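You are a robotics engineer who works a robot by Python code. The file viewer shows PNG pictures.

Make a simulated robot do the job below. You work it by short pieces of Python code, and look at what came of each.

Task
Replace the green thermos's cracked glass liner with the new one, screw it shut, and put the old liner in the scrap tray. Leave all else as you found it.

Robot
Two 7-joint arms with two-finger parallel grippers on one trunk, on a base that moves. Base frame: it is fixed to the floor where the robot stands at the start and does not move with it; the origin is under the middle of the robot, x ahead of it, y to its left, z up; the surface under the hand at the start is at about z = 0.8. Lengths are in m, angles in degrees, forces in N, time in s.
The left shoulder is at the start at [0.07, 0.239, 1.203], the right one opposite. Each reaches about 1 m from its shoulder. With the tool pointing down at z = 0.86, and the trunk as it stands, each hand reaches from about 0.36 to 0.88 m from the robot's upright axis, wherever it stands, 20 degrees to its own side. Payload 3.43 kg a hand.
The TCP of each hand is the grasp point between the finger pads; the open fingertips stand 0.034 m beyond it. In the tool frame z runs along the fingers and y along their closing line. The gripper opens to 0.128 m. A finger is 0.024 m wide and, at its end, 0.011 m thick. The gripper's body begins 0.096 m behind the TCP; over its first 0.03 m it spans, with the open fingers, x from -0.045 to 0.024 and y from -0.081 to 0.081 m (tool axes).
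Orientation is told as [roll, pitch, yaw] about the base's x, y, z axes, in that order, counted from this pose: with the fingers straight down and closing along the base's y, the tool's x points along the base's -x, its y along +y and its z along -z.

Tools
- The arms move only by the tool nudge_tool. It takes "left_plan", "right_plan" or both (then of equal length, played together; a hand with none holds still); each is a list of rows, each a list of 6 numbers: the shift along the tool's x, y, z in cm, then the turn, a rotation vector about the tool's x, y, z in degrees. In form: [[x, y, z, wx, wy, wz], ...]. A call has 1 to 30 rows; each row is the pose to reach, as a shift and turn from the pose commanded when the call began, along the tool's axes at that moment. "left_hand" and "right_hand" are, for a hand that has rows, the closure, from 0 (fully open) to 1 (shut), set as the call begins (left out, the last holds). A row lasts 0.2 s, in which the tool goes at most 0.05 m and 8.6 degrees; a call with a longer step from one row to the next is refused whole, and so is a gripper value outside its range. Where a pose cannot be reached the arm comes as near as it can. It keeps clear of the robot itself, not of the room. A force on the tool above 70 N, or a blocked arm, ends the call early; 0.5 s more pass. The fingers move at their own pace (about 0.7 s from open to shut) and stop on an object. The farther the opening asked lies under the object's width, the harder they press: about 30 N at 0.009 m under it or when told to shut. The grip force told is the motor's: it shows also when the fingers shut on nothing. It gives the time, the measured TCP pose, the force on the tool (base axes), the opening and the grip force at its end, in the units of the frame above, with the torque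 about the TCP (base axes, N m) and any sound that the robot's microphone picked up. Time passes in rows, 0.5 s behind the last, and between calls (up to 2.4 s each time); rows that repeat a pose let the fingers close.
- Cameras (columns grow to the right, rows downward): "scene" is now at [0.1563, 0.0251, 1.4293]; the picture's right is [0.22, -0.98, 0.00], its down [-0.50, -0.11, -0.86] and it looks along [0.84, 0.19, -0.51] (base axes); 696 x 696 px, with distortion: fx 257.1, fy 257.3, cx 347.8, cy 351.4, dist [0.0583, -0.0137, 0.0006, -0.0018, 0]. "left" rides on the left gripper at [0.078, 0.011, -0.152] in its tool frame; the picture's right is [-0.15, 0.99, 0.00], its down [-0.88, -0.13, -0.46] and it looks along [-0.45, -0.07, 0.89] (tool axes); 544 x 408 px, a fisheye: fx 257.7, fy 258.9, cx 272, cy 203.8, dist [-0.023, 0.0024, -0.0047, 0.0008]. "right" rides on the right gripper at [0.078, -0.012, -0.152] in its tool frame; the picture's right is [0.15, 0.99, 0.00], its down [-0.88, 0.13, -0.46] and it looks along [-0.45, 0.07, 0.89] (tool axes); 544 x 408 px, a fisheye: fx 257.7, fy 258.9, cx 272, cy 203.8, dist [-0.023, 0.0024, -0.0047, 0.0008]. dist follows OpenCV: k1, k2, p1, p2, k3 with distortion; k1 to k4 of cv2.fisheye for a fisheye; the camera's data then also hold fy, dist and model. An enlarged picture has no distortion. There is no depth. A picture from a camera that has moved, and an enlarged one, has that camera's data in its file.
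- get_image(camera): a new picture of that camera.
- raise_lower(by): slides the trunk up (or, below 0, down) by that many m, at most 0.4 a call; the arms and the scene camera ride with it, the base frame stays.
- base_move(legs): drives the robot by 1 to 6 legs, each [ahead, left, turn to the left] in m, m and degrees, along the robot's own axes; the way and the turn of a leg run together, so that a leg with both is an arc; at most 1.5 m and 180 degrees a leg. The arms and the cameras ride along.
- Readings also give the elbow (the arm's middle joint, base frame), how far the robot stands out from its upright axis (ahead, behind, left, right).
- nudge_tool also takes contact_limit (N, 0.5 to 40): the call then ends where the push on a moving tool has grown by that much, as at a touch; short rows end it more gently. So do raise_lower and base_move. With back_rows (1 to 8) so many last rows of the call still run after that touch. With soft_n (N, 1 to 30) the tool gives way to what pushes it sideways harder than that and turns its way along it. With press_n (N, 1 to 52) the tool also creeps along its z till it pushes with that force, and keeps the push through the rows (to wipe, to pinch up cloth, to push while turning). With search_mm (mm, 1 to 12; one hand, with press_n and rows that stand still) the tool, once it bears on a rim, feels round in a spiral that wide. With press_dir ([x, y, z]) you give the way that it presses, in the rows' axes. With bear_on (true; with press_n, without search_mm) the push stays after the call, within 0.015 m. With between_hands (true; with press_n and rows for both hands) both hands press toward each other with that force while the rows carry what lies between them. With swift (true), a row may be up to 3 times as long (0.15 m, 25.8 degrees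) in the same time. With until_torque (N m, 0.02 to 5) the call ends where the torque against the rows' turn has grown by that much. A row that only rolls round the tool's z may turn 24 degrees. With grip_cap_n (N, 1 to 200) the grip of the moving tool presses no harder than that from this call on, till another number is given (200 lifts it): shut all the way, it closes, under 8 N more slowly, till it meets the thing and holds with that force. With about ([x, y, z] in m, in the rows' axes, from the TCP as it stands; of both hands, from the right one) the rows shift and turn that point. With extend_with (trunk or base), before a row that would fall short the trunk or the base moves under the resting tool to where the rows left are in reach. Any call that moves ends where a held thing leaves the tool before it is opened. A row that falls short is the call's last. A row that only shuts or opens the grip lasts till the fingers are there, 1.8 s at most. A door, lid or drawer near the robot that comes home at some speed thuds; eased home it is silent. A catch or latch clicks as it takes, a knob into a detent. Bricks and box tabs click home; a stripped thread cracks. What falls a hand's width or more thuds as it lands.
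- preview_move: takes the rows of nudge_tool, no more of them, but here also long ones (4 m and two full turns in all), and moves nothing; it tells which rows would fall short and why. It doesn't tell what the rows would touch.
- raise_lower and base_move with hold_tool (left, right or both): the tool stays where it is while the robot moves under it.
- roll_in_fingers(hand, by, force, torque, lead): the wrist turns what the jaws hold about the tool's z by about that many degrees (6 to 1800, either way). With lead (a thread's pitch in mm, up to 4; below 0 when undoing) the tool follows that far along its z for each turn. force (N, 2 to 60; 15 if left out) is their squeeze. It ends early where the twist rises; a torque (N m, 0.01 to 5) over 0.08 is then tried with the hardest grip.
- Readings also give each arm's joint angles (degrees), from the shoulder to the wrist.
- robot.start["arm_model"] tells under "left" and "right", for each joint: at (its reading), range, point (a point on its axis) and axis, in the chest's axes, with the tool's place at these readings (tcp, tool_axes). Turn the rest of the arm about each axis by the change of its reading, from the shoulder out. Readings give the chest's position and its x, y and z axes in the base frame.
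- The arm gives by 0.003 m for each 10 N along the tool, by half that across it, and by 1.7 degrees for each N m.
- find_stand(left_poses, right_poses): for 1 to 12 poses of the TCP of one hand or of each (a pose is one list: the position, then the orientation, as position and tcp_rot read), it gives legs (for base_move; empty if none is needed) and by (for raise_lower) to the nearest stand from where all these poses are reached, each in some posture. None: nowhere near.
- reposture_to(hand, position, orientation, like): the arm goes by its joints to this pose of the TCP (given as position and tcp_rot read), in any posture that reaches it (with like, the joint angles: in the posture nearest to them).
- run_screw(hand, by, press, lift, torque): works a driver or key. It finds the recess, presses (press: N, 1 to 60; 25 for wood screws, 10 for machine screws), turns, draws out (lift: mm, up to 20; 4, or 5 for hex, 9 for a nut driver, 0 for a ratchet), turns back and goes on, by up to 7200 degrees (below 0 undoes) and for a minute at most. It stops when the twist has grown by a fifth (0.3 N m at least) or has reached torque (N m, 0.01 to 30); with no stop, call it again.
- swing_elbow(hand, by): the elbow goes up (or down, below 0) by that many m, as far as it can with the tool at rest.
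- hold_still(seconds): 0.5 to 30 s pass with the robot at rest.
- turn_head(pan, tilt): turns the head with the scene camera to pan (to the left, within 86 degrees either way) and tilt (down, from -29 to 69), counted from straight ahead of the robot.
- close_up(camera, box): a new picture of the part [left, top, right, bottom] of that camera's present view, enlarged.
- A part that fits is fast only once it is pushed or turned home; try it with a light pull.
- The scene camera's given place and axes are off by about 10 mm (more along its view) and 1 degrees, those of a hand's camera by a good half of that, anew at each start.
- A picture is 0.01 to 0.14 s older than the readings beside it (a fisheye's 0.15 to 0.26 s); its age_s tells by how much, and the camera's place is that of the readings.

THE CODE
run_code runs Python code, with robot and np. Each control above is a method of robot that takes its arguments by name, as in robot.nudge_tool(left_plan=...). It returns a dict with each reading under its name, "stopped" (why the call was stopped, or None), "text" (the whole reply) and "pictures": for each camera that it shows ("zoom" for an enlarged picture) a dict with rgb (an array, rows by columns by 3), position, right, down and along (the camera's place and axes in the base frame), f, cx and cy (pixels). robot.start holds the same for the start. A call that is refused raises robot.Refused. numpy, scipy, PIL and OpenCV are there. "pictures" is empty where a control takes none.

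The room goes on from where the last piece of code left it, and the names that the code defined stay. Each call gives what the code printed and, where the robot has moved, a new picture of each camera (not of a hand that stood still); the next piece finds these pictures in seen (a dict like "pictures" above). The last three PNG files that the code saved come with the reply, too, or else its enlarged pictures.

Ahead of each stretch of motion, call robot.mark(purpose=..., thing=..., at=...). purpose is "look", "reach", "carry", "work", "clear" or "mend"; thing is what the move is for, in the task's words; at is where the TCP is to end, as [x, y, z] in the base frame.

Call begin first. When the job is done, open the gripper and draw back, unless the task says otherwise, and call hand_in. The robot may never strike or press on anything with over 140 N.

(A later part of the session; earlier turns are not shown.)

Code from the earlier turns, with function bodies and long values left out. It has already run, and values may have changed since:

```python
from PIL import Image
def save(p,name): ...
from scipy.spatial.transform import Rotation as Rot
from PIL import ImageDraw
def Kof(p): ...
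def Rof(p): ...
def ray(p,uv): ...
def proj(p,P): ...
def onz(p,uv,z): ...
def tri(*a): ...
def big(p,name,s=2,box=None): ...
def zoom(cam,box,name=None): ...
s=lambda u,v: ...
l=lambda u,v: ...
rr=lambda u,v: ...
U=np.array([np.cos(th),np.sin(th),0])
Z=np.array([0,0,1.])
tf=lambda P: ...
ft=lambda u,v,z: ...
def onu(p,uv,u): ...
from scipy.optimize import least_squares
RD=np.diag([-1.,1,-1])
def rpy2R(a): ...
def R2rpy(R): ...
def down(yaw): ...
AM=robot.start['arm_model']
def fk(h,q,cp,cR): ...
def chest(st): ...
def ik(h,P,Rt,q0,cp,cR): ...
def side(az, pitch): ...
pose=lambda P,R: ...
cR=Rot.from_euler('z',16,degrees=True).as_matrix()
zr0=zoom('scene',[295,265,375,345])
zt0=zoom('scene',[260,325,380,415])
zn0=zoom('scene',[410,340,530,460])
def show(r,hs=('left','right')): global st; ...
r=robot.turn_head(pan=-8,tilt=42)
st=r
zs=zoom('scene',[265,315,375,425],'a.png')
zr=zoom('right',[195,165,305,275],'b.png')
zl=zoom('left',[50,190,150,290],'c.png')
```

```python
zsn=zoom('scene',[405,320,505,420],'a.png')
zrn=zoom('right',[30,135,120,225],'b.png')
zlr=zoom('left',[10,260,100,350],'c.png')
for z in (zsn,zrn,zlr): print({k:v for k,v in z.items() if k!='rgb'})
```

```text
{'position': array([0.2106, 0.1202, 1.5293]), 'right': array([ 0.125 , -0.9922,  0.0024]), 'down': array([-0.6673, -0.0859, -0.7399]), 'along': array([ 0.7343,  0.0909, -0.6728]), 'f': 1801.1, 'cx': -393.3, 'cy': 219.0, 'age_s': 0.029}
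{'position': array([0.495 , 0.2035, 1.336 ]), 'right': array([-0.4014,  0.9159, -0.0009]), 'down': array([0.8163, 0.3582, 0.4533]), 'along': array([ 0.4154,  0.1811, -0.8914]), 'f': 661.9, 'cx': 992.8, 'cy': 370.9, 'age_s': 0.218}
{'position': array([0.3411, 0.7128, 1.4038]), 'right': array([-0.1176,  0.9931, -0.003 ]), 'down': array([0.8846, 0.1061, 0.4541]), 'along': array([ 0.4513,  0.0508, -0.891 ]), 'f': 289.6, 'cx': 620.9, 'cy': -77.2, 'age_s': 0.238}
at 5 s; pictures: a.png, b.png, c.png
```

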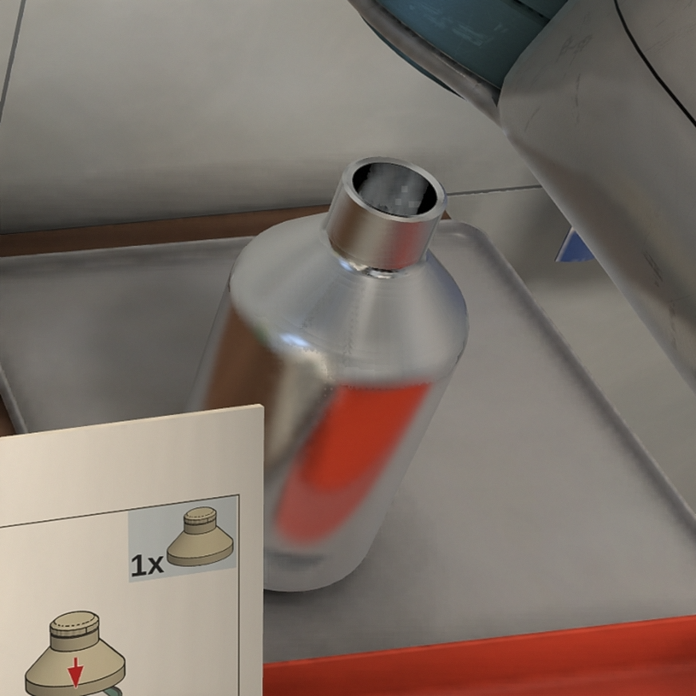

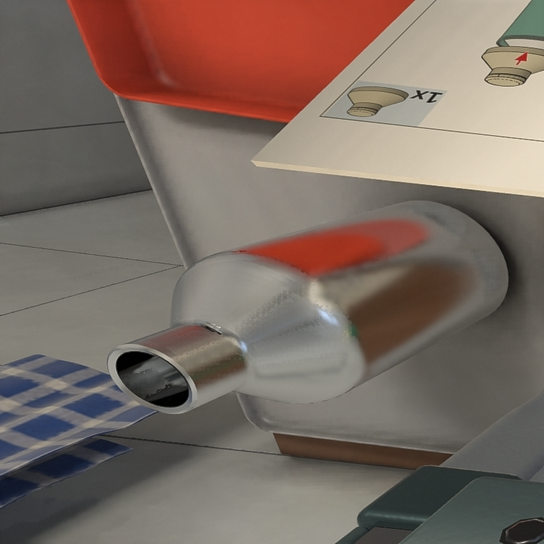

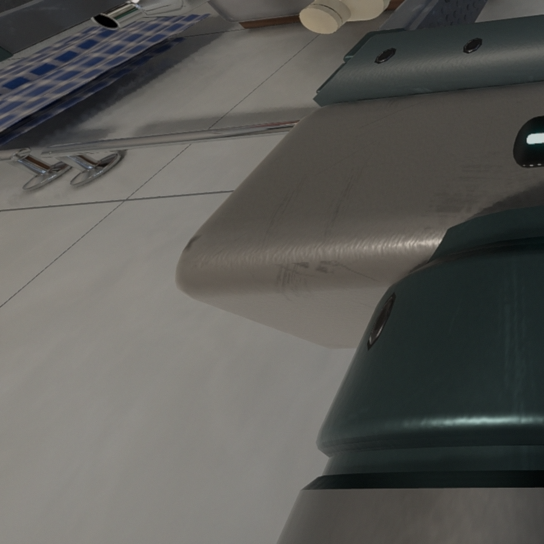

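```python
def tool(st,h): return np.array(st[h+'_position']),rpy2R(st[h+'_tcp_rot'])
def draw(p,name,pts=(),lines=(),s=1):
    im=Image.fromarray(p['rgb']);im=im.resize((int(im.width*s),int(im.height*s)),Image.LANCZOS);d=ImageDraw.Draw(im)
    for L in lines: d.line([tuple(x) for x in (proj(p,L)+.5)*s-.5],fill=(255,255,0),width=1)
    if len(pts):
        for u,v in (proj(p,pts)+.5)*s-.5: d.ellipse([u-2,v-2,u+2,v+2],outline=(255,0,0))
    if name: im.save(name)
    return im
def tips(st,h):
    P,R=tool(st,h);w=st[h+'_grip_width']/2
    return np.array([P+R@[x,sy*y,z] for sy in(-1,1) for x in(-.012,.012) for y,z in((w,.034),(w+.011,.034),(w,0),(w,-.096))])
def sheet(ims,name):
    W=sum(i.width for i in ims);H=max(i.height for i in ims);o=Image.new('RGB',(W,H));x=0
    for i in ims:o.paste(i,(x,0));x+=i.width
    o.save(name)
st1=st
zf={}
zf['r1']=zoom('right',[145,145,215,215]);zf['r2']=zoom('right',[325,165,395,235])
zf['l1']=zoom('left',[145,170,215,240]);zf['l2']=zoom('left',[325,145,395,215])
sheet([draw(zf[k],None,tips(st,'right')) for k in('r1','r2')],'a.png')
sheet([draw(zf[k],None,tips(st,'left')) for k in('l1','l2')],'b.png')
zsh=zoom('scene',[245,265,365,385]);draw(zsh,'c.png',tips(st,'right'),s=1.5)
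```

```text
at 5 s; pictures: a.png, b.png, c.png
```

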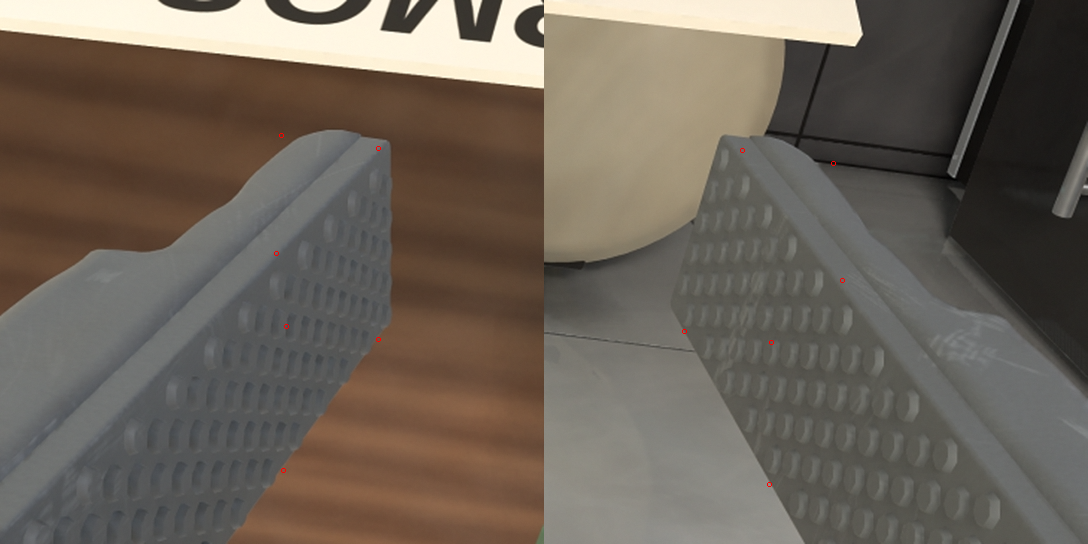

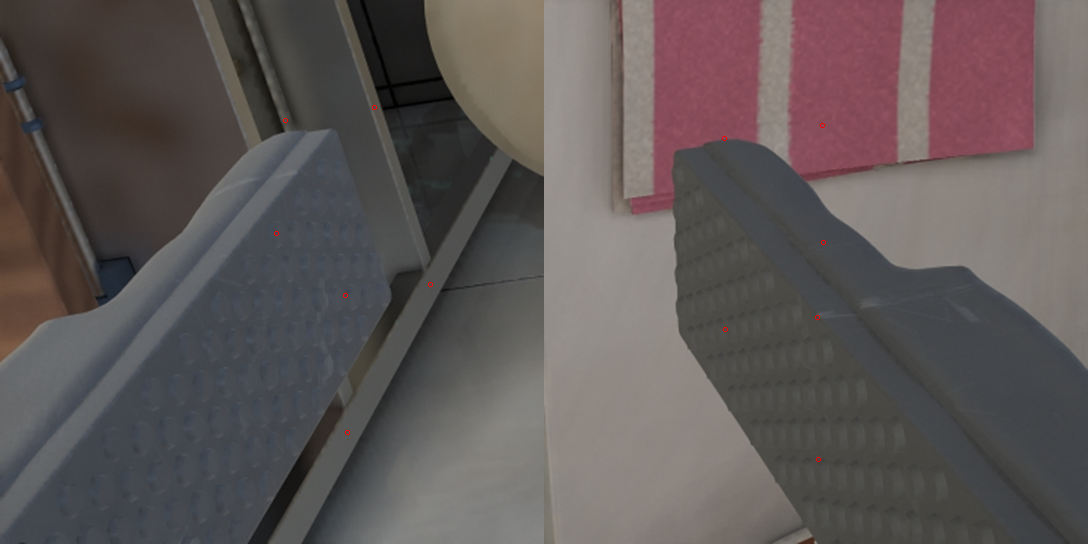

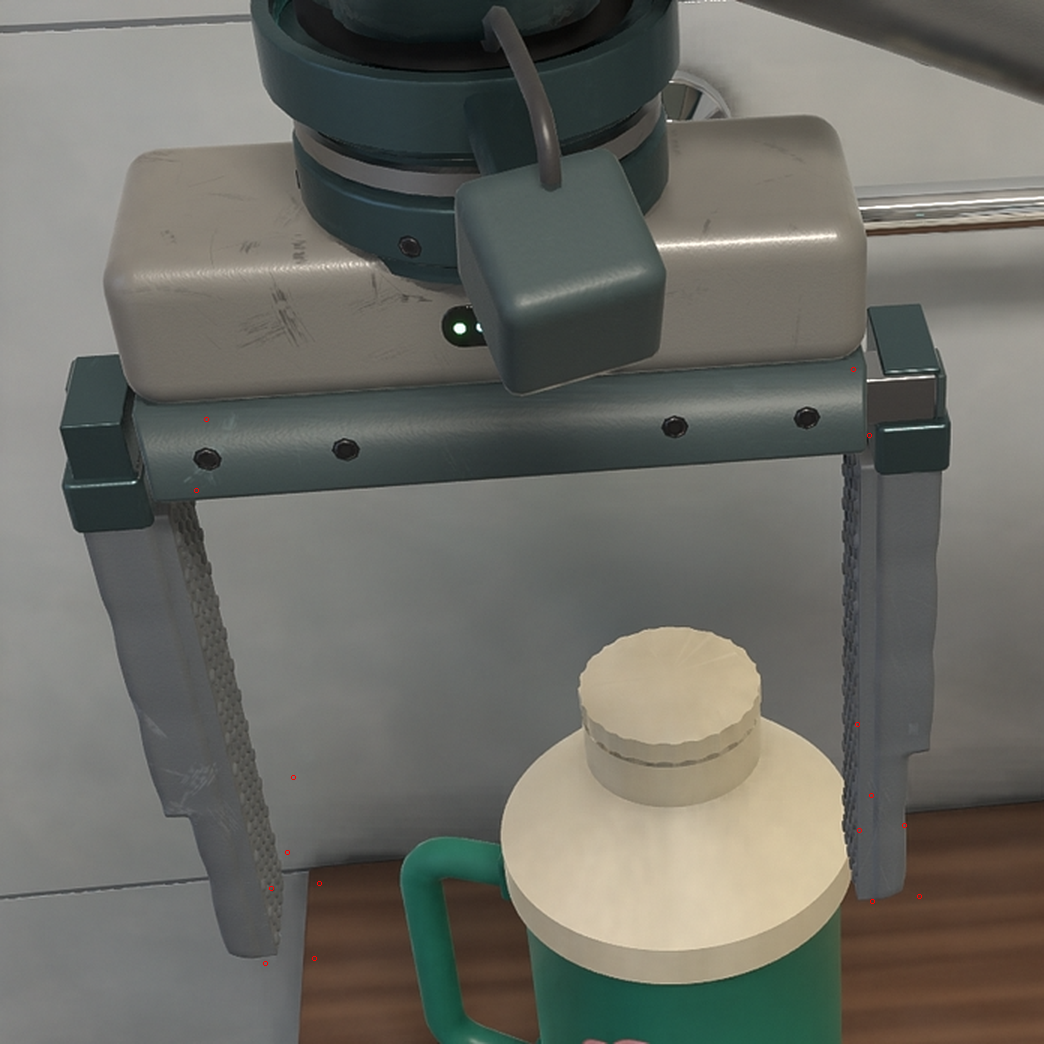

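```python
CAL={c:np.zeros(6) for c in('scene','left','right')}
def cal(p,c,x=None):
    x=CAL[c] if x is None else x
    R=Rof(p);u_,_,vt=np.linalg.svd(R);R=u_@vt
    q=dict(p);q['position']=p['position']+R@x[:3];R=R@Rot.from_rotvec(x[3:]).as_matrix()
    q['right'],q['down'],q['along']=R.T;return q
def ob(c,p,uvs):
    R=Rof(p);d=np.array([np.linalg.solve(R,ray(p,uv)) for uv in np.atleast_2d(uvs)]);u_,_,vt=np.linalg.svd(R)
    return (c,p['position'],u_@vt,d/np.linalg.norm(d,axis=1)[:,None])
def wr(o,C):
    c,P,R,d=o;x=C[c];return P+R@x[:3],d@(R@Rot.from_rotvec(x[3:]).as_matrix()).T
KN=[]
def tp(st,h,x,sy): P,R=tool(st,h);return P+R@[x,sy*(st[h+'_grip_width']/2-.0005),.034]
for k,h,x,sy,uv in [('r1','right',.0115,-1,(389,140)),('r1','right',-.0115,-1,(390,326)),('r2','right',.0115,1,(178,136)),('r2','right',-.0115,1,(127,308)),('l1','left',.0115,-1,(335,129)),('l1','left',-.0115,-1,(391,297)),('l2','left',.0115,1,(130,151)),('l2','left',-.0115,1,(135,333))]:
    KN.append((ob(h,zf[k],uv),tp(st1,h,x,sy)))
KN.append((ob('scene',zsh,(277/1.5,955/1.5)),tp(st1,'right',.0115,1)));KN.append((ob('scene',zsh,(858/1.5,898/1.5)),tp(st1,'right',.0115,-1)))
KN.append((ob('scene',zn0,(131,624)),tp(robot.start,'right',.0115,-1)))
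O=lambda c,a:ob(c,a[0],a[1])
PT={'flower':[ob('scene',zs,(341,478)),ob('right',zr,(303,182)),ob('left',zl,(309,188))],
'top':[ob('scene',zs,(362,183)),ob('left',zl,(171,361)),ob('scene',zt0,(304,243))],
'cardTR':[ob('scene',zsn,(264,407)),ob('right',zrn,(251,161)),O('left',l(90,787))],
'mouth':[ob('scene',zsn,(393,189)),ob('right',zrn,(151,378)),ob('left',zlr,(104,20))],
'cardTL':[ob('left',zl,(168,86)),ob('right',zf['r2'],(312,46)),O('scene',s(87,184)),O('left',l(430,555)),O('right',rr(1053,482))],
'cardBL':[O('scene',s(94,549)),O('left',l(530,105)),O('right',rr(880,191))],
'tabFL':[O('scene',s(69,577)),O('left',l(549,66)),O('right',rr(886,174))],
'tabBL':[ob('scene',zs,(99,319)),ob('scene',zt0,(101,425))],
'foot':[ob('left',zl,(476,9)),O('left',l(692,383))],
'hbot':[ob('scene',zs,(203,438)),ob('right',zr,(440,307))],
'htop':[ob('scene',zs,(184,312)),ob('right',zr,(447,425)),ob('scene',zt0,(151,380))],
}
CI={'skirtup':[ob('scene',zs,[(239,293),(365,375),(300,217)]),ob('right',zr,[(52,380),(210,252),(385,400),(351,479),(75,450)]),ob('left',zl,[(160,280),(215,237),(329,320),(275,360)]),ob('scene',zt0,[(190,355),(310,418),(429,350)])],
'skirtlo':[ob('scene',zs,[(370,401),(262,367)]),ob('right',zr,[(217,229),(108,263),(374,311)]),ob('left',zl,[(228,225),(344,303)]),ob('scene',zt0,[(310,446)])],
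'neckb':[ob('scene',zs,[(364,271),(301,230),(427,227)]),ob('right',zr,[(205,386),(121,452),(292,462)]),ob('left',zl,[(188,303),(249,343)]),ob('scene',zt0,[(306,323)])],
'top':[ob('scene',zs,[(295,187),(428,182),(360,141),(365,227)]),ob('left',zl,[(124,349),(217,376),(150,330),(192,393)])],
'base':[ob('right',zr,[(262,65),(178,101),(352,108)]),ob('left',zl,[(388,124),(435,143),(461,185)])],
'mouth':[ob('scene',zsn,[(341,180),(446,198),(382,157),(405,221)]),ob('right',zrn,[(107,362),(130,343),(194,396),(174,414)])]}
def lsq_pt(obs,C):
    A=np.zeros((3,3));b=np.zeros(3)
    for o in obs:
        P,d=wr(o,C);d=d.mean(0);d/=np.linalg.norm(d);M=np.eye(3)-np.outer(d,d);A+=M;b+=M@P
    return np.linalg.solve(A,b)
def ba():
    cs=list(CAL);pk=list(PT);ck=['skirtup','skirtlo','neckb','top','base']
    x0=np.r_[np.zeros(18),np.concatenate([lsq_pt(PT[k],CAL) for k in pk]),.76,.26,.98,.06,.965,.06,1.02,.028,1.05,.029,.8,.057,.82,-.14,1.03,.021]
    def un(x): 
        n=18+3*len(pk);C={c:x[6*i:6*i+6] for i,c in enumerate(cs)};X={k:x[18+3*i:21+3*i] for i,k in enumerate(pk)}
        G={k:np.r_[x[n:n+2],x[n+2+2*i:n+4+2*i]] for i,k in enumerate(ck)};G['mouth']=x[-4:];return C,X,G
    def f(x):
        C,X,G=un(x);r=[]
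        for c in cs: r+=list(C[c]/(np.array([.006,.006,.01,.012,.012,.012])*(1 if c=='scene' else .6)))
        for o,Q in KN: P,d=wr(o,C);r+=list(np.cross(Q-P,d[0])/.001)
        for k in pk:
            for o in PT[k]: P,d=wr(o,C);r+=list(np.cross(X[k]-P,d[0])/.0015)
        for k in CI:
            for o in CI[k]:
                P,d=wr(o,C);Q=P+d*((G[k][2]-P[2])/d[:,2])[:,None];r+=list((np.linalg.norm(Q[:,:2]-G[k][:2],axis=1)-G[k][3])/.0015)
        return np.array(r)
    o=least_squares(f,x0,loss='soft_l1');C,X,G=un(o.x);print('rms',np.sqrt(np.mean(o.fun**2)),abs(o.fun).max());return C,X,G
C,X,G=ba()
for k in C:print(k,C[k][:3],np.degrees(C[k][3:]))
for k in X:print(k,X[k],tf(X[k]))
for k in G:print(k,G[k],tf(G[k][:3]))
CAL.update(C)
```

```text
rms 0.3623269547140535 1.537027940966606
scene [0.0014 0.0041 0.0146] [ 0.2818  0.3089 -0.3517]
left [ 0.0055 -0.001  -0.0001] [ 0.112  -0.0955  0.3922]
right [-0.0004  0.003  -0.0046] [0.2303 0.2208 0.3421]
flower [0.7036 0.2612 0.9093] [0.7484 0.0571 0.9093]
top [0.7591 0.2549 1.0464] [0.8    0.0358 1.0464]
cardTR [ 0.6586 -0.0564  1.0583] [ 0.6175 -0.2357  1.0583]
mouth [ 0.8177 -0.1377  1.0302] [ 0.7481 -0.3577  1.0302]
cardTL [0.5338 0.3461 1.0625] [0.6086 0.1855 1.0625]
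cardBL [0.3904 0.3018 0.8053] [0.4585 0.1825 0.8053]
tabFL [0.3711 0.3134 0.7957] [0.4431 0.199  0.7957]
tabBL [0.8914 0.4589 0.8023] [0.9833 0.1954 0.8023]
foot [0.5736 0.3571 0.7989] [0.6498 0.1851 0.7989]
hbot [0.7723 0.3559 0.8436] [0.8405 0.1292 0.8436]
htop [0.7675 0.3513 0.944 ] [0.8346 0.1261 0.944 ]
skirtup [0.7594 0.2554 0.9854 0.0598] [0.8003 0.0362 0.9854]
skirtlo [0.7594 0.2554 0.9706 0.0612] [0.8003 0.0362 0.9706]
neckb [0.7594 0.2554 1.0193 0.0286] [0.8003 0.0362 1.0193]
top [0.7594 0.2554 1.0464 0.0293] [0.8003 0.0362 1.0464]
base [0.7594 0.2554 0.7955 0.0548] [0.8003 0.0362 0.7955]
mouth [ 0.8197 -0.1385  1.0293  0.0205] [ 0.7497 -0.3591  1.0293]
at 5 s; pictures: none, as the robot has not moved
```

```python
def line_uz(obs):
    A=[];b=[]
    for o in obs:
        P,d=wr(o,CAL);P=tf(P);d=tf(d[0]);n=np.array([-d[2],d[0]]);n/=np.linalg.norm(n);A.append(n);b.append(n@[P[0],P[2]])
    x=np.linalg.lstsq(np.array(A),np.array(b),rcond=None)[0];return x,np.array(A)@x-b
print('rail',line_uz([ob('scene',zr0,(420,337)),ob('scene',zsh,(950/1.5,205/1.5)),ob('left',zlr,(280,126))]))
print('grout',line_uz([ob('scene',zr0,(100,149)),ob('scene',zsh,(200/1.5,22/1.5)),ob('left',zlr,(230,191))]))
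from scipy.spatial.transform import Slerp
from scipy.interpolate import PchipInterpolator
CMD={h:tool(st,h) for h in('left','right')}
def path(h,wps,step=.035,ang=7.,n=None,rad=.05,start=None):
    # smooth path from the commanded pose through waypoints [(P,R)], corners rounded, eased ends
    W=[start or CMD[h]]+list(wps);P=np.array([w[0] for w in W]);Rs=Rot.from_matrix([w[1] for w in W])
    c=np.maximum(np.maximum(np.linalg.norm(np.diff(P,axis=0),axis=1)/step,np.degrees((Rs[:-1].inv()*Rs[1:]).magnitude())/ang),1e-3)
    T=np.r_[0,np.cumsum(c)];sl=Slerp(T,Rs);lin=lambda t:np.array([np.interp(t,T,P[:,k]) for k in range(3)])
    def at(t):
        for i in range(1,len(T)-1):
            w=min(rad/step,c[i-1]/2,c[i]/2)
            if abs(t-T[i])<w:
                a=(t-T[i]+w)/(2*w);return (1-a)**2*lin(T[i]-w)+2*a*(1-a)*P[i]+a*a*lin(T[i]+w)
        return lin(t)
    n=n or int(np.ceil(T[-1]+1.2))
    v=np.ones(n)
    if n>=4: v[0]=.5;v[-1]=.4;v[-2]=.9
    ts=np.minimum(np.cumsum(v)/v.sum()*T[-1],T[-1])
    return [(at(t),sl(t).as_matrix()) for t in ts]
def rows(h,ps):
    P0,R0_=CMD[h]
    return [[float(x) for x in np.r_[R0_.T@(P-P0)*100,Rot.from_matrix(R0_.T@R).as_rotvec(degrees=True)]] for P,R in ps]
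def prev(left=None,right=None):
    kw={h+'_plan':rows(h,ps) for h,ps in(('left',left),('right',right)) if ps};print(robot.preview_move(**kw)['text'])
def go(left=None,right=None,**kw):
    d={h:ps for h,ps in(('left',left),('right',right)) if ps}
    r=robot.nudge_tool(**{h+'_plan':rows(h,ps) for h,ps in d.items()},**kw)
    for h,ps in d.items(): CMD[h]=ps[-1] if not r['stopped'] else tool(r,h)
    show(r);extra(r);return r
def extra(r):
    for ln in r['text'].split('\n'):
        if not ln.startswith(('time','left_','right_','trunk','robot x','stands','chest','head')): print('  >',ln)
def mark(p,t,P): robot.mark(purpose=p,thing=t,at=[round(float(x),4) for x in P])
def simarm(h,ps):
    q=st[h+'_joint angles'];cp=np.array(st['chest position']);cR=np.array(st['chest axes']).T
    cardp=np.array([X['cardTL']+(X['cardTR']-X['cardTL'])*a+(X['cardBL']-X['cardTL'])*b for a in np.linspace(0,1,21) for b in np.linspace(0,1,10)])
    for i,(P,R) in enumerate(ps):
        q,e=ik(h,P,R,q,cp,cR);pts=fk(h,q,cp,cR)[2]
        seg=np.vstack([np.linspace(pts[1],pts[3],20),np.linspace(pts[3],pts[5],20),np.linspace(pts[5],P,10)])
        if i%3==0 or i==len(ps)-1: print(i,q.round(),round(e,1),'elb',tf(pts[3]),'card',round(np.linalg.norm(seg[:,None]-cardp,axis=2).min(),3))
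TH=np.array([.7594,.2554,0])
RL=side(-77,20);hl=np.array([np.cos(np.radians(-77)),np.sin(np.radians(-77)),0])
PL=TH+Z*.925-hl*.016
PLpre=PL-RL[:,2]*.10
pl=path('left',[(PL-RL[:,2]*.22+Z*.02,side(-79,32)),(PLpre,RL)]);print(len(pl));simarm('left',pl);prev(left=pl)
for yaw in (16,-20,50):
    pr=path('right',[(TH+Z*1.13,down(yaw))]);print(yaw);simarm('right',pr[-1:])
```

```text
rail (array([0.9128, 1.1473]), array([ 0.0005, -0.0013,  0.0009]))
grout (array([0.9879, 1.1928]), array([ 0.0001, -0.0006,  0.0005]))
20
0 [  91.   71.  -67.   99.   97. -115.   33.] 0.0 elb [0.3344 0.7015 1.3388] card 0.422
3 [  86.   62.  -69.   90.  104. -110.   51.] 0.0 elb [0.3901 0.6719 1.3208] card 0.347
6 [  81.   55.  -70.   80.  111. -104.   64.] 0.0 elb [0.4339 0.6387 1.2934] card 0.281
9 [ 76.  48. -69.  71. 117. -96.  76.] 0.0 elb [0.4665 0.6029 1.2583] card 0.232
12 [ 70.  41. -68.  62. 123. -86.  86.] 0.0 elb [0.489  0.5642 1.2177] card 0.21
15 [ 64.  35. -66.  56. 127. -75.  93.] 0.0 elb [0.4995 0.5243 1.1719] card 0.214
18 [ 57.  27. -63.  52. 131. -70.  88.] 0.0 elb [0.5022 0.4722 1.1215] card 0.217
19 [ 56.  26. -62.  51. 132. -69.  87.] 0.0 elb [0.5023 0.4633 1.1148] card 0.218
every row is in reach
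16
0 [  86.    9.  -73.   65. -101.  102. -126.] 0.0 elb [ 0.5795 -0.211   1.2994] card 0.201
-20
0 [  85.    9.  -72.   65. -102.  104.  -90.] 0.0 elb [ 0.5793 -0.2094  1.2941] card 0.201
50
0 [  86.    9.  -75.   65. -100.  102. -160.] 0.0 elb [ 0.5796 -0.2121  1.3033] card 0.201
at 5 s; pictures: scene
```

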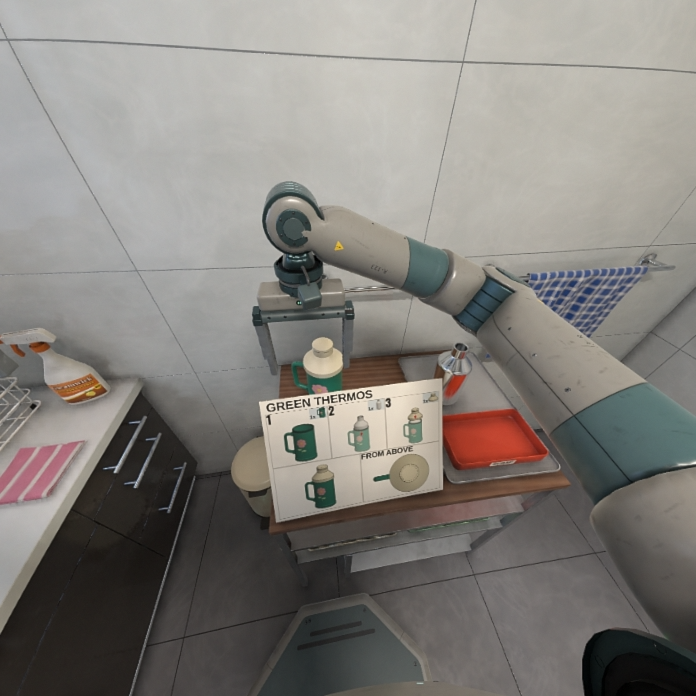

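```python
YW=-50
pr=path('right',[(TH+Z*1.15-U*.01,down(YW+8)),(TH+Z*1.105,down(YW))],n=len(pl))
mark('reach','green thermos',PL)
r=go(left=pl,right=pr,left_hand=0,right_hand=.33)
zl2=zoom('left',[170,60,370,260],'a.png');zr2=zoom('right',[200,130,340,270],'b.png');zs2=zoom('scene',[235,290,375,430],'c.png')
```

```text
t 10.5 stopped None
left [0.7341, 0.3588, 0.9601] [-0.8, 69.7, 102.3] F [-0.6, -0.6, 1.0] T [-0.03, 0.03, 0.01] w 0.1281 g 0.1 q [58.0, 27.8, -67.6, 55.2, 136.0, -65.4, 86.4] elb [0.5006 0.4779 1.1249]
right [0.7579, 0.2526, 1.1057] [0.1, -0.2, -49.9] F [-0.8, 0.0, 0.1] T [0.01, -0.03, 0.02] w 0.0858 g 0.1 q [89.8, 11.3, -85.6, 68.6, -92.2, 93.9, -57.7] elb [ 0.5751 -0.231   1.3205]
  > left joints allow a turn about the tool's z of: [260.0, -90.0]
  > right joints allow a turn about the tool's z of: [230.0, -110.0]
at 10 s; pictures: scene, right, left, a.png, b.png, c.png
```

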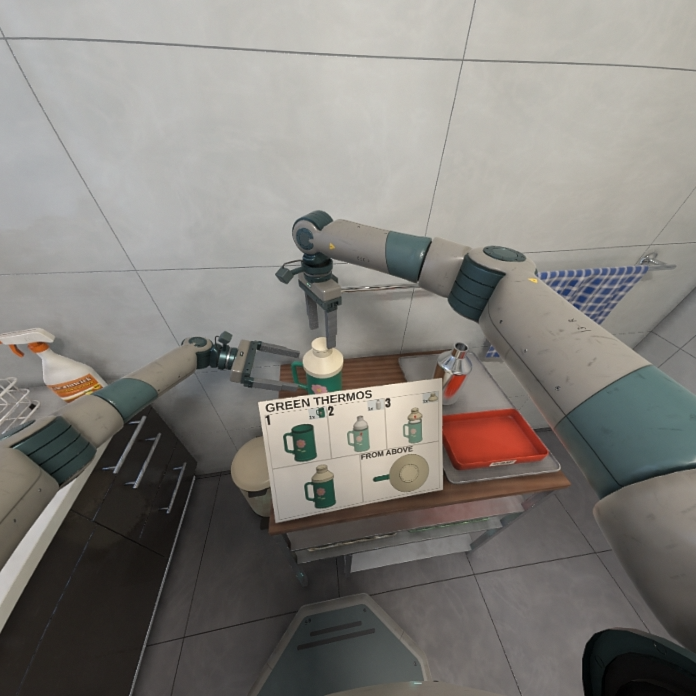

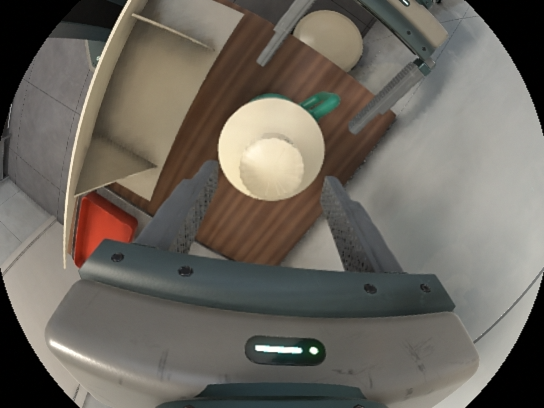

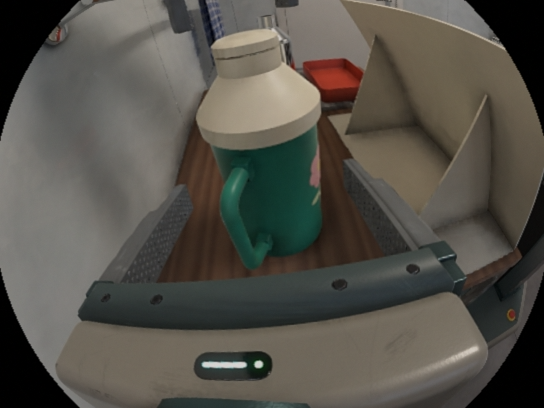

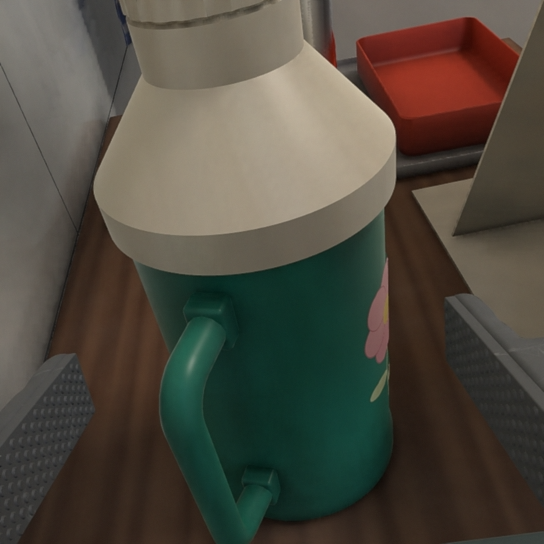

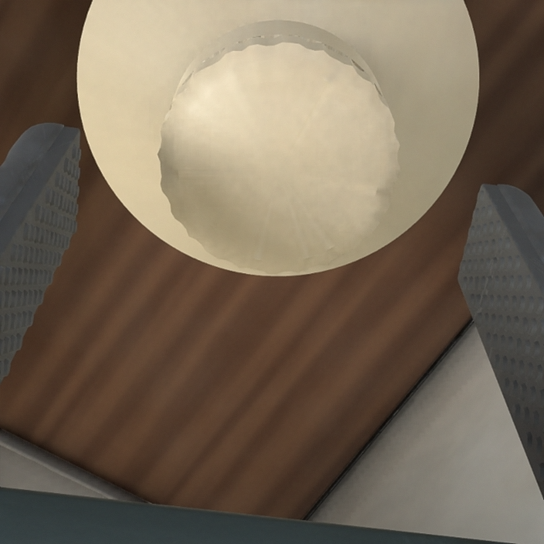

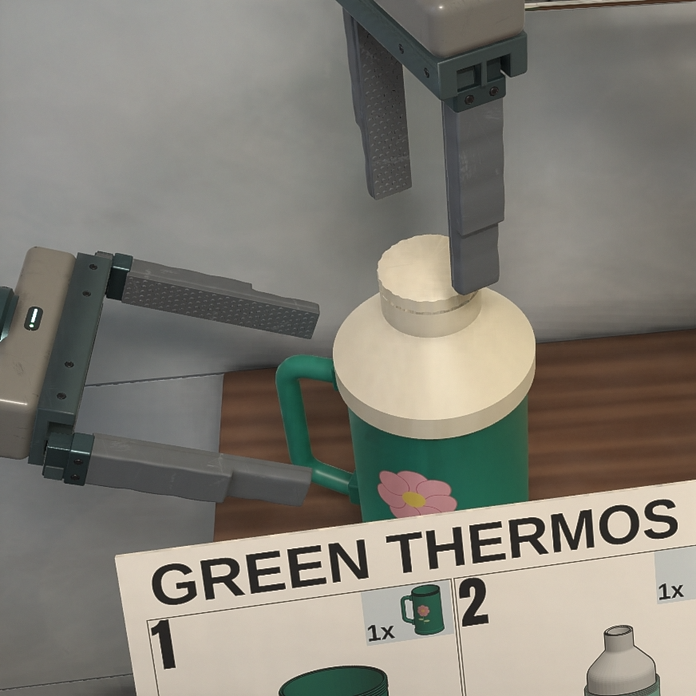

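```python
st2=st;S2,R2,L2=seen['scene'],seen['right'],seen['left']
print(st['text'])
KN+=[(ob('scene',zs2,(319,306)),tp(st2,'left',.0115,-1)),(ob('scene',zs2,(312,338)),tp(st2,'left',-.0115,-1)),
 (ob('scene',zs2,(378,199)),tp(st2,'right',.0115,1)),(ob('scene',zs2,(412,188)),tp(st2,'right',-.0115,1)),
 (ob('right',zr2,(80,128)),tp(st2,'right',.0115,-1)),(ob('right',zr2,(77,228)),tp(st2,'right',-.0115,-1)),(ob('right',zr2,(481,185)),tp(st2,'right',.0115,1)),(ob('right',zr2,(458,279)),tp(st2,'right',-.0115,1))]
CI['skirtup']+=[ob('right',zr2,[(77,78),(277,276),(479,75),(135,216),(421,217),(92,0),(465,0)]),ob('left',zl2,[(94,186),(200,236),(396,138),(320,209)]),ob('scene',zs2,[(332,354),(433,419),(536,349)])]
CI['skirtlo']+=[ob('left',zl2,[(210,275),(134,260),(384,207)]),ob('scene',zs2,[(435,439)])]
CI['neckb']+=[ob('left',zl2,[(185,89),(304,44)]),ob('right',zr2,[(279,20)]),ob('scene',zs2,[(431,336)])]
CI['top']+=[ob('right',zr2,[(158,157),(399,155),(279,42),(279,272)])]
CI['base']+=[ob('left',zl2,[(295,522),(393,440),(362,498)])]
PT['top']+=[ob('right',zr2,(279,151))]
PT['flower']+=[ob('scene',zs2,(414,500))]
C,X,G=ba();CAL.update(C)
for k in C:print(k,C[k][:3],np.degrees(C[k][3:]))
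for k in G:print(k,G[k],tf(G[k][:3]))
def circ(c,z,r,n=60): a=np.linspace(0,2*np.pi,n);return np.c_[c[0]+r*np.cos(a),c[1]+r*np.sin(a),np.full(n,z)]
def sil(p,uv,c):
    d=ray(p,uv)[:2];d/=np.linalg.norm(d);w=np.array(c[:2])-p['position'][:2];return d[0]*w[1]-d[1]*w[0]
q=cal(zl2,'left');print('body r',sil(q,(135,263),G['top']),sil(q,(384,215),G['top']),sil(q,(160,335),G['top']))
print('handle',tri((q,(184,385)),(cal(zs2,'scene'),(289,369)),(cal(R2,'right'),(333,100))))
print('foot R',tf(onz(q,(412,191),.8)))
q=cal(R2,'right');print('metal tray edge',tf(onz(q,(193,241),.81)),tf(onz(q,(238,262),.81)))
draw(cal(zl2,'left'),'a.png',lines=[circ(G[k],G[k][2],G[k][3]) for k in G],s=1.5)
draw(cal(zr2,'right'),'b.png',lines=[circ(G[k],G[k][2],G[k][3]) for k in ('top','skirtup','neckb')],s=1.5)
print(CMD['left'][0],R2rpy(CMD['left'][1]),CMD['right'][0])
```

```text
time: 10.5
left_position: [0.7341, 0.3588, 0.9601]
left_tcp_rot: [-0.8, 69.7, 102.3]
left_contact_force: [-0.6, -0.6, 1.0]
left_wrist_torque: [-0.03, 0.03, 0.01]
left_grip_width: 0.1281
left_gripper_force: 0.1
left_joint angles: [58.0, 27.8, -67.6, 55.2, 136.0, -65.4, 86.4]
left_elbow: [0.3495, 0.5974, 1.1249]
right_position: [0.7579, 0.2526, 1.1057]
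right_tcp_rot: [0.1, -0.2, -49.9]
right_contact_force: [-0.8, 0.0, 0.1]
right_wrist_torque: [0.01, -0.03, 0.02]
right_grip_width: 0.0858
right_gripper_force: 0.1
right_joint angles: [89.8, 11.3, -85.6, 68.6, -92.2, 93.9, -57.7]
right_elbow: [0.6165, -0.0635, 1.3205]
left joints allow a turn about the tool's z of: [260.0, -90.0]
right joints allow a turn about the tool's z of: [230.0, -110.0]
trunk travel left (down, up): [-0.803, 0.137]
robot x, y, heading: [0.0631, 0.0948, 15.4]
stands out: [0.802, 0.299, 0.496, 0.366]
chest position: [0.0705, 0.0931, 1.3219]
chest axes: [[0.9651, 0.2619, -0.005], [-0.2619, 0.9651, -0.0008], [0.0046, 0.0021, 1.0]]
head pan, tilt: [-8.0, 42.1]
rms 0.5743511050554974 4.76521371350358
scene [-0.0011  0.0032  0.0158] [ 0.2149  0.5425 -0.4369]
left [ 0.0066 -0.0006  0.0004] [-0.0394 -0.3661  0.6381]
right [-0.0002  0.0036 -0.0048] [0.352  0.0568 0.4311]
skirtup [0.7574 0.2537 0.9878 0.0594] [0.798  0.0351 0.9878]
skirtlo [0.7574 0.2537 0.9729 0.0605] [0.798  0.0351 0.9729]
neckb [0.7574 0.2537 1.0211 0.0283] [0.798  0.0351 1.0211]
top [0.7574 0.2537 1.0484 0.029 ] [0.798  0.0351 1.0484]
base [0.7574 0.2537 0.7997 0.0547] [0.798  0.0351 0.7997]
mouth [ 0.8167 -0.1376  1.0323  0.0204] [ 0.7472 -0.3574  1.0323]
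body r -0.054367466635511855 0.05293001654009449 -0.05591128849533472
handle (array([0.7632, 0.3474, 0.9524]), [0.002, 0.0026, 0.0007])
foot R [ 0.6574 -0.2378  0.8   ]
metal tray edge [ 0.782  -0.2648  0.81  ] [ 0.8946 -0.2604  0.81  ]
[0.7347 0.3626 0.9592] [ -0.  70. 103.] [0.7594 0.2554 1.105 ]
at 10 s; pictures: a.png, b.png
```

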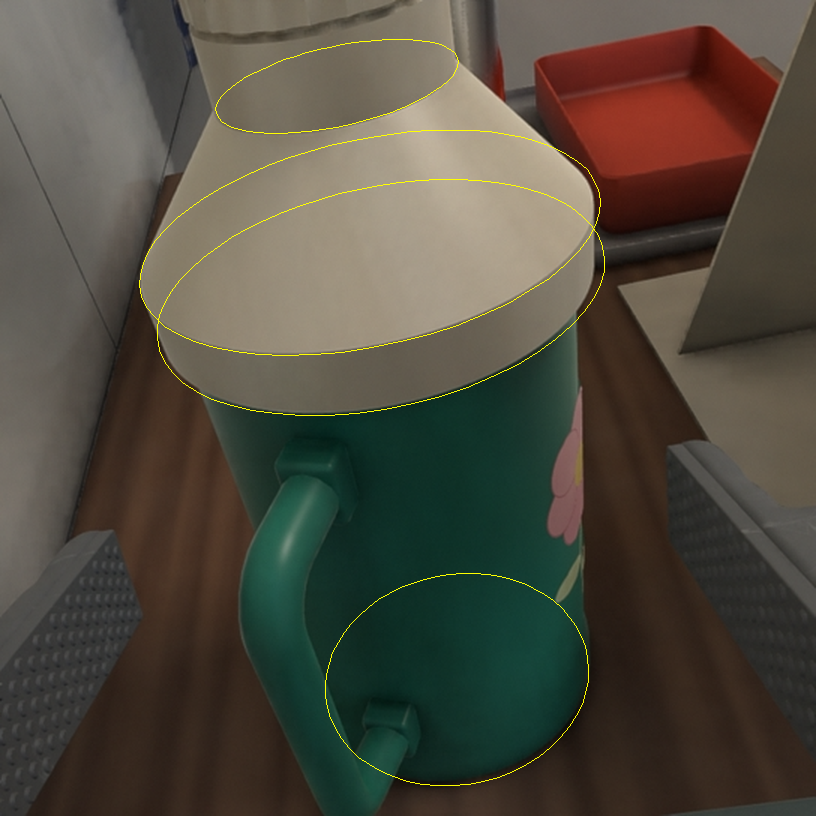

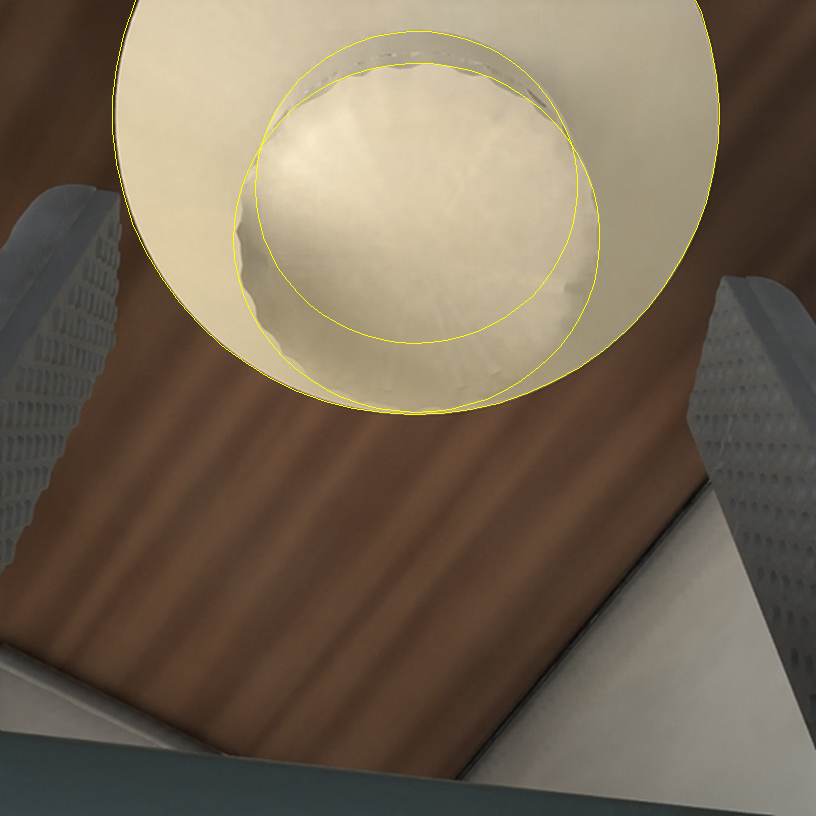

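```python
def sync(h,a=1.):
    P,R=tool(st,h);P0,R0_=CMD[h]
    CMD[h]=(P0+a*(P-P0),Rot.from_rotvec(a*Rot.from_matrix(R@R0_.T).as_rotvec()).as_matrix()@R0_)
sync('left',.9);sync('right',.9)
TH=np.array([.7574,.2537,0]);PL=TH+Z*.927-hl*.016
ZG=1.058
pl=path('left',[(PL,RL)],step=.025);pr=path('right',[(TH+Z*ZG,down(YW))],n=len(pl))
mark('reach','green thermos',PL)
r=go(left=pl,right=pr)
print(PL,tool(st,'left')[0]-PL)
if np.linalg.norm(r['left_contact_force'])<4:
    r=go(left=[CMD['left']],left_hand=1)
zr3=zoom('right',[185,90,355,260],'a.png');zs3=zoom('scene',[255,300,375,420],'b.png')
```

```text
t 12.2 stopped None
left [0.7522, 0.2708, 0.929] [1.3, 70.3, 104.1] F [-0.5, -0.9, -0.3] T [0.0, 0.01, 0.01] w 0.1281 g 0.1 q [56.6, 19.4, -69.2, 51.8, 134.6, -59.9, 86.4] elb [0.5129 0.4194 1.1047]
right [0.758, 0.253, 1.0594] [0.0, 0.1, -50.3] F [0.6, -0.4, 0.2] T [0.04, -0.01, 0.0] w 0.0858 g 0.0 q [86.2, 11.3, -87.1, 68.6, -94.4, 90.4, -57.4] elb [ 0.5781 -0.2261  1.2982]
  > left joints allow a turn about the tool's z of: [260.0, -90.0]
  > right joints allow a turn about the tool's z of: [230.0, -110.0]
[0.7538 0.2693 0.927 ] [-0.0016  0.0015  0.002 ]
t 14.0 stopped None
left [0.7534, 0.2722, 0.9304] [1.5, 70.3, 104.3] F [0.8, 1.5, 0.2] T [0.08, 0.12, 0.0] w 0.1113 g 29.5 q [56.5, 19.4, -69.1, 51.9, 134.6, -59.9, 86.4] elb [0.5129 0.4194 1.1047]
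right [0.7582, 0.2528, 1.0595] [0.0, 0.1, -50.3] F [0.2, -0.2, -0.1] T [-0.02, -0.03, 0.01] w 0.0858 g 0.0 q [86.2, 11.3, -87.0, 68.6, -94.4, 90.4, -57.3] elb [ 0.5773 -0.2306  1.299 ]
  > left joints allow a turn about the tool's z of: [260.0, -90.0]
at 14 s; pictures: scene, right, left, a.png, b.png
```

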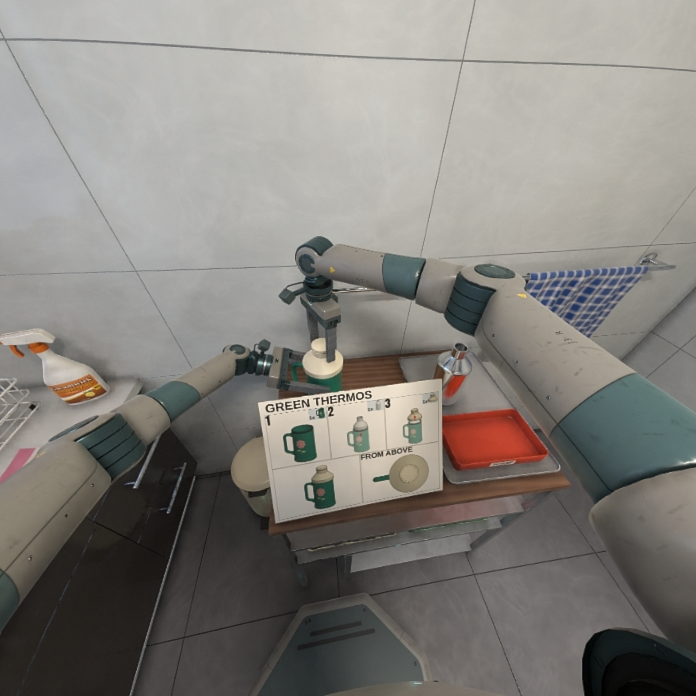

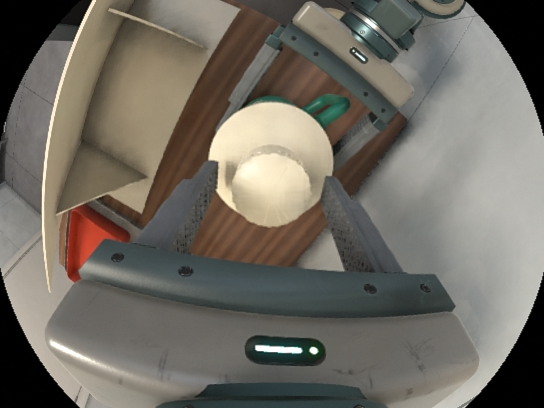

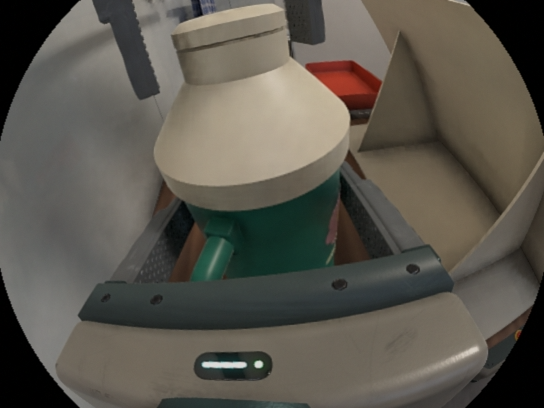

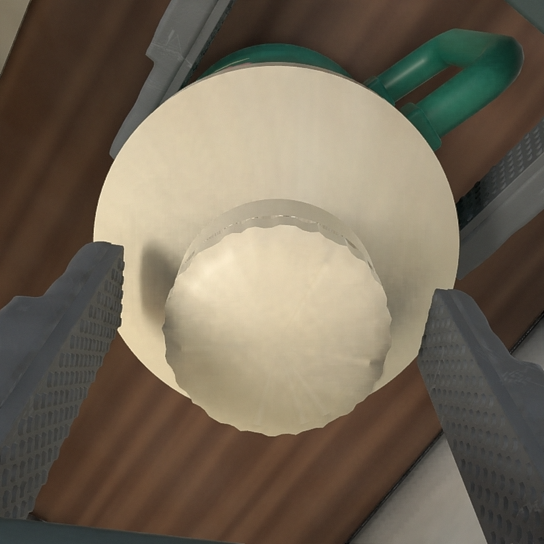

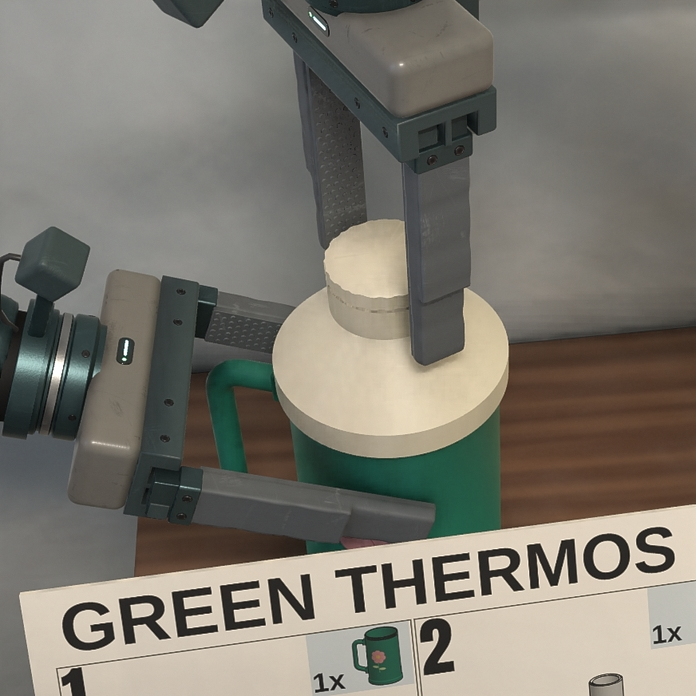

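```python
from scipy.ndimage import map_coordinates,gaussian_filter
def fitc(p,uvs,z=None,r=None):
    D=np.array([ray(p,u) for u in uvs]);P=p['position']
    def f(x):
        zz=z if z is not None else x[2];rr_=r if z is None else x[2]
        Q=P+D*((zz-P[2])/D[:,2])[:,None];return np.linalg.norm(Q[:,:2]-x[:2],axis=1)-rr_
    z0=z if z is not None else P[2]-.2
    Q=P+D*((z0-P[2])/D[:,2])[:,None]
    o=least_squares(f,np.r_[Q[:,:2].mean(0),.03 if z is not None else z0],loss='soft_l1',f_scale=.0005);return o.x,round(float(np.std(o.fun)),5)
st3=st;L3=seen['left'];R3=seen['right']
q=cal(zr3,'right')
print(fitc(q,[(94,240),(272,67),(459,240),(145,367),(403,368)],z=.9878))
print(fitc(q,[(163,330),(391,330),(277,225),(277,436)],z=1.0484))
P,R=tool(st,'right');print(P, R.T@(zr3['position']-P))
for z_,s_ in((zr,st1),(zr2,st2)):
    P,R=tool(s_,'right');print(R.T@(z_['position']-P),R.T@z_['along'])
zl3=zoom('left',[140,0,380,240],'a.png')
```

```text
(array([0.7576, 0.2531, 0.0586]), 0.00026)
(array([0.7573, 0.2536, 0.0285]), 0.00016)
[0.7582 0.2528 1.0595] [ 0.0766 -0.0111 -0.1495]
[ 0.077  -0.011  -0.1513] [-0.45    0.0666  0.8905]
[ 0.0766 -0.0105 -0.1509] [-0.4495  0.0664  0.8908]
at 14 s; pictures: a.png
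```

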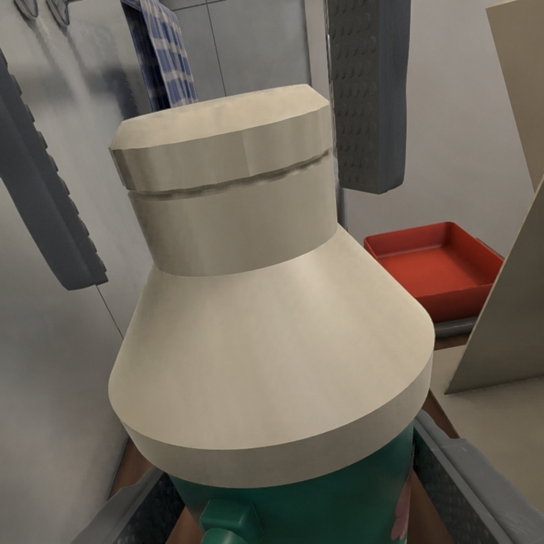

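```python
mark('work','green thermos top',TH+Z*ZG)
r=robot.roll_in_fingers(hand='right',by=-180,force=30,torque=2.0,lead=-3);show(r);extra(r)
zl4=zoom('left',[140,0,380,240],'a.png');zs4=zoom('scene',[255,300,375,420],'b.png')
```

```text
t 26.1 stopped None
left [0.7532, 0.2727, 0.9304] [1.5, 70.3, 104.3] F [0.8, 0.6, 0.9] T [0.01, 0.11, 0.02] w 0.1112 g 30.2 q [56.5, 19.5, -69.2, 52.0, 134.5, -59.9, 86.5] elb [0.5118 0.4165 1.1038]
right [0.7558, 0.2551, 1.06] [-0.5, -0.2, -50.4] F [0.4, -0.6, 0.1] T [0.01, 0.03, -0.01] w 0.0733 g 0.1 q [86.8, 10.7, -87.8, 67.9, -93.7, 90.6, -57.3] elb [ 0.5775 -0.2247  1.2985]
  > fingers rolled: -180.0
  > strokes: 3
at 26 s; pictures: scene, right, a.png, b.png
```

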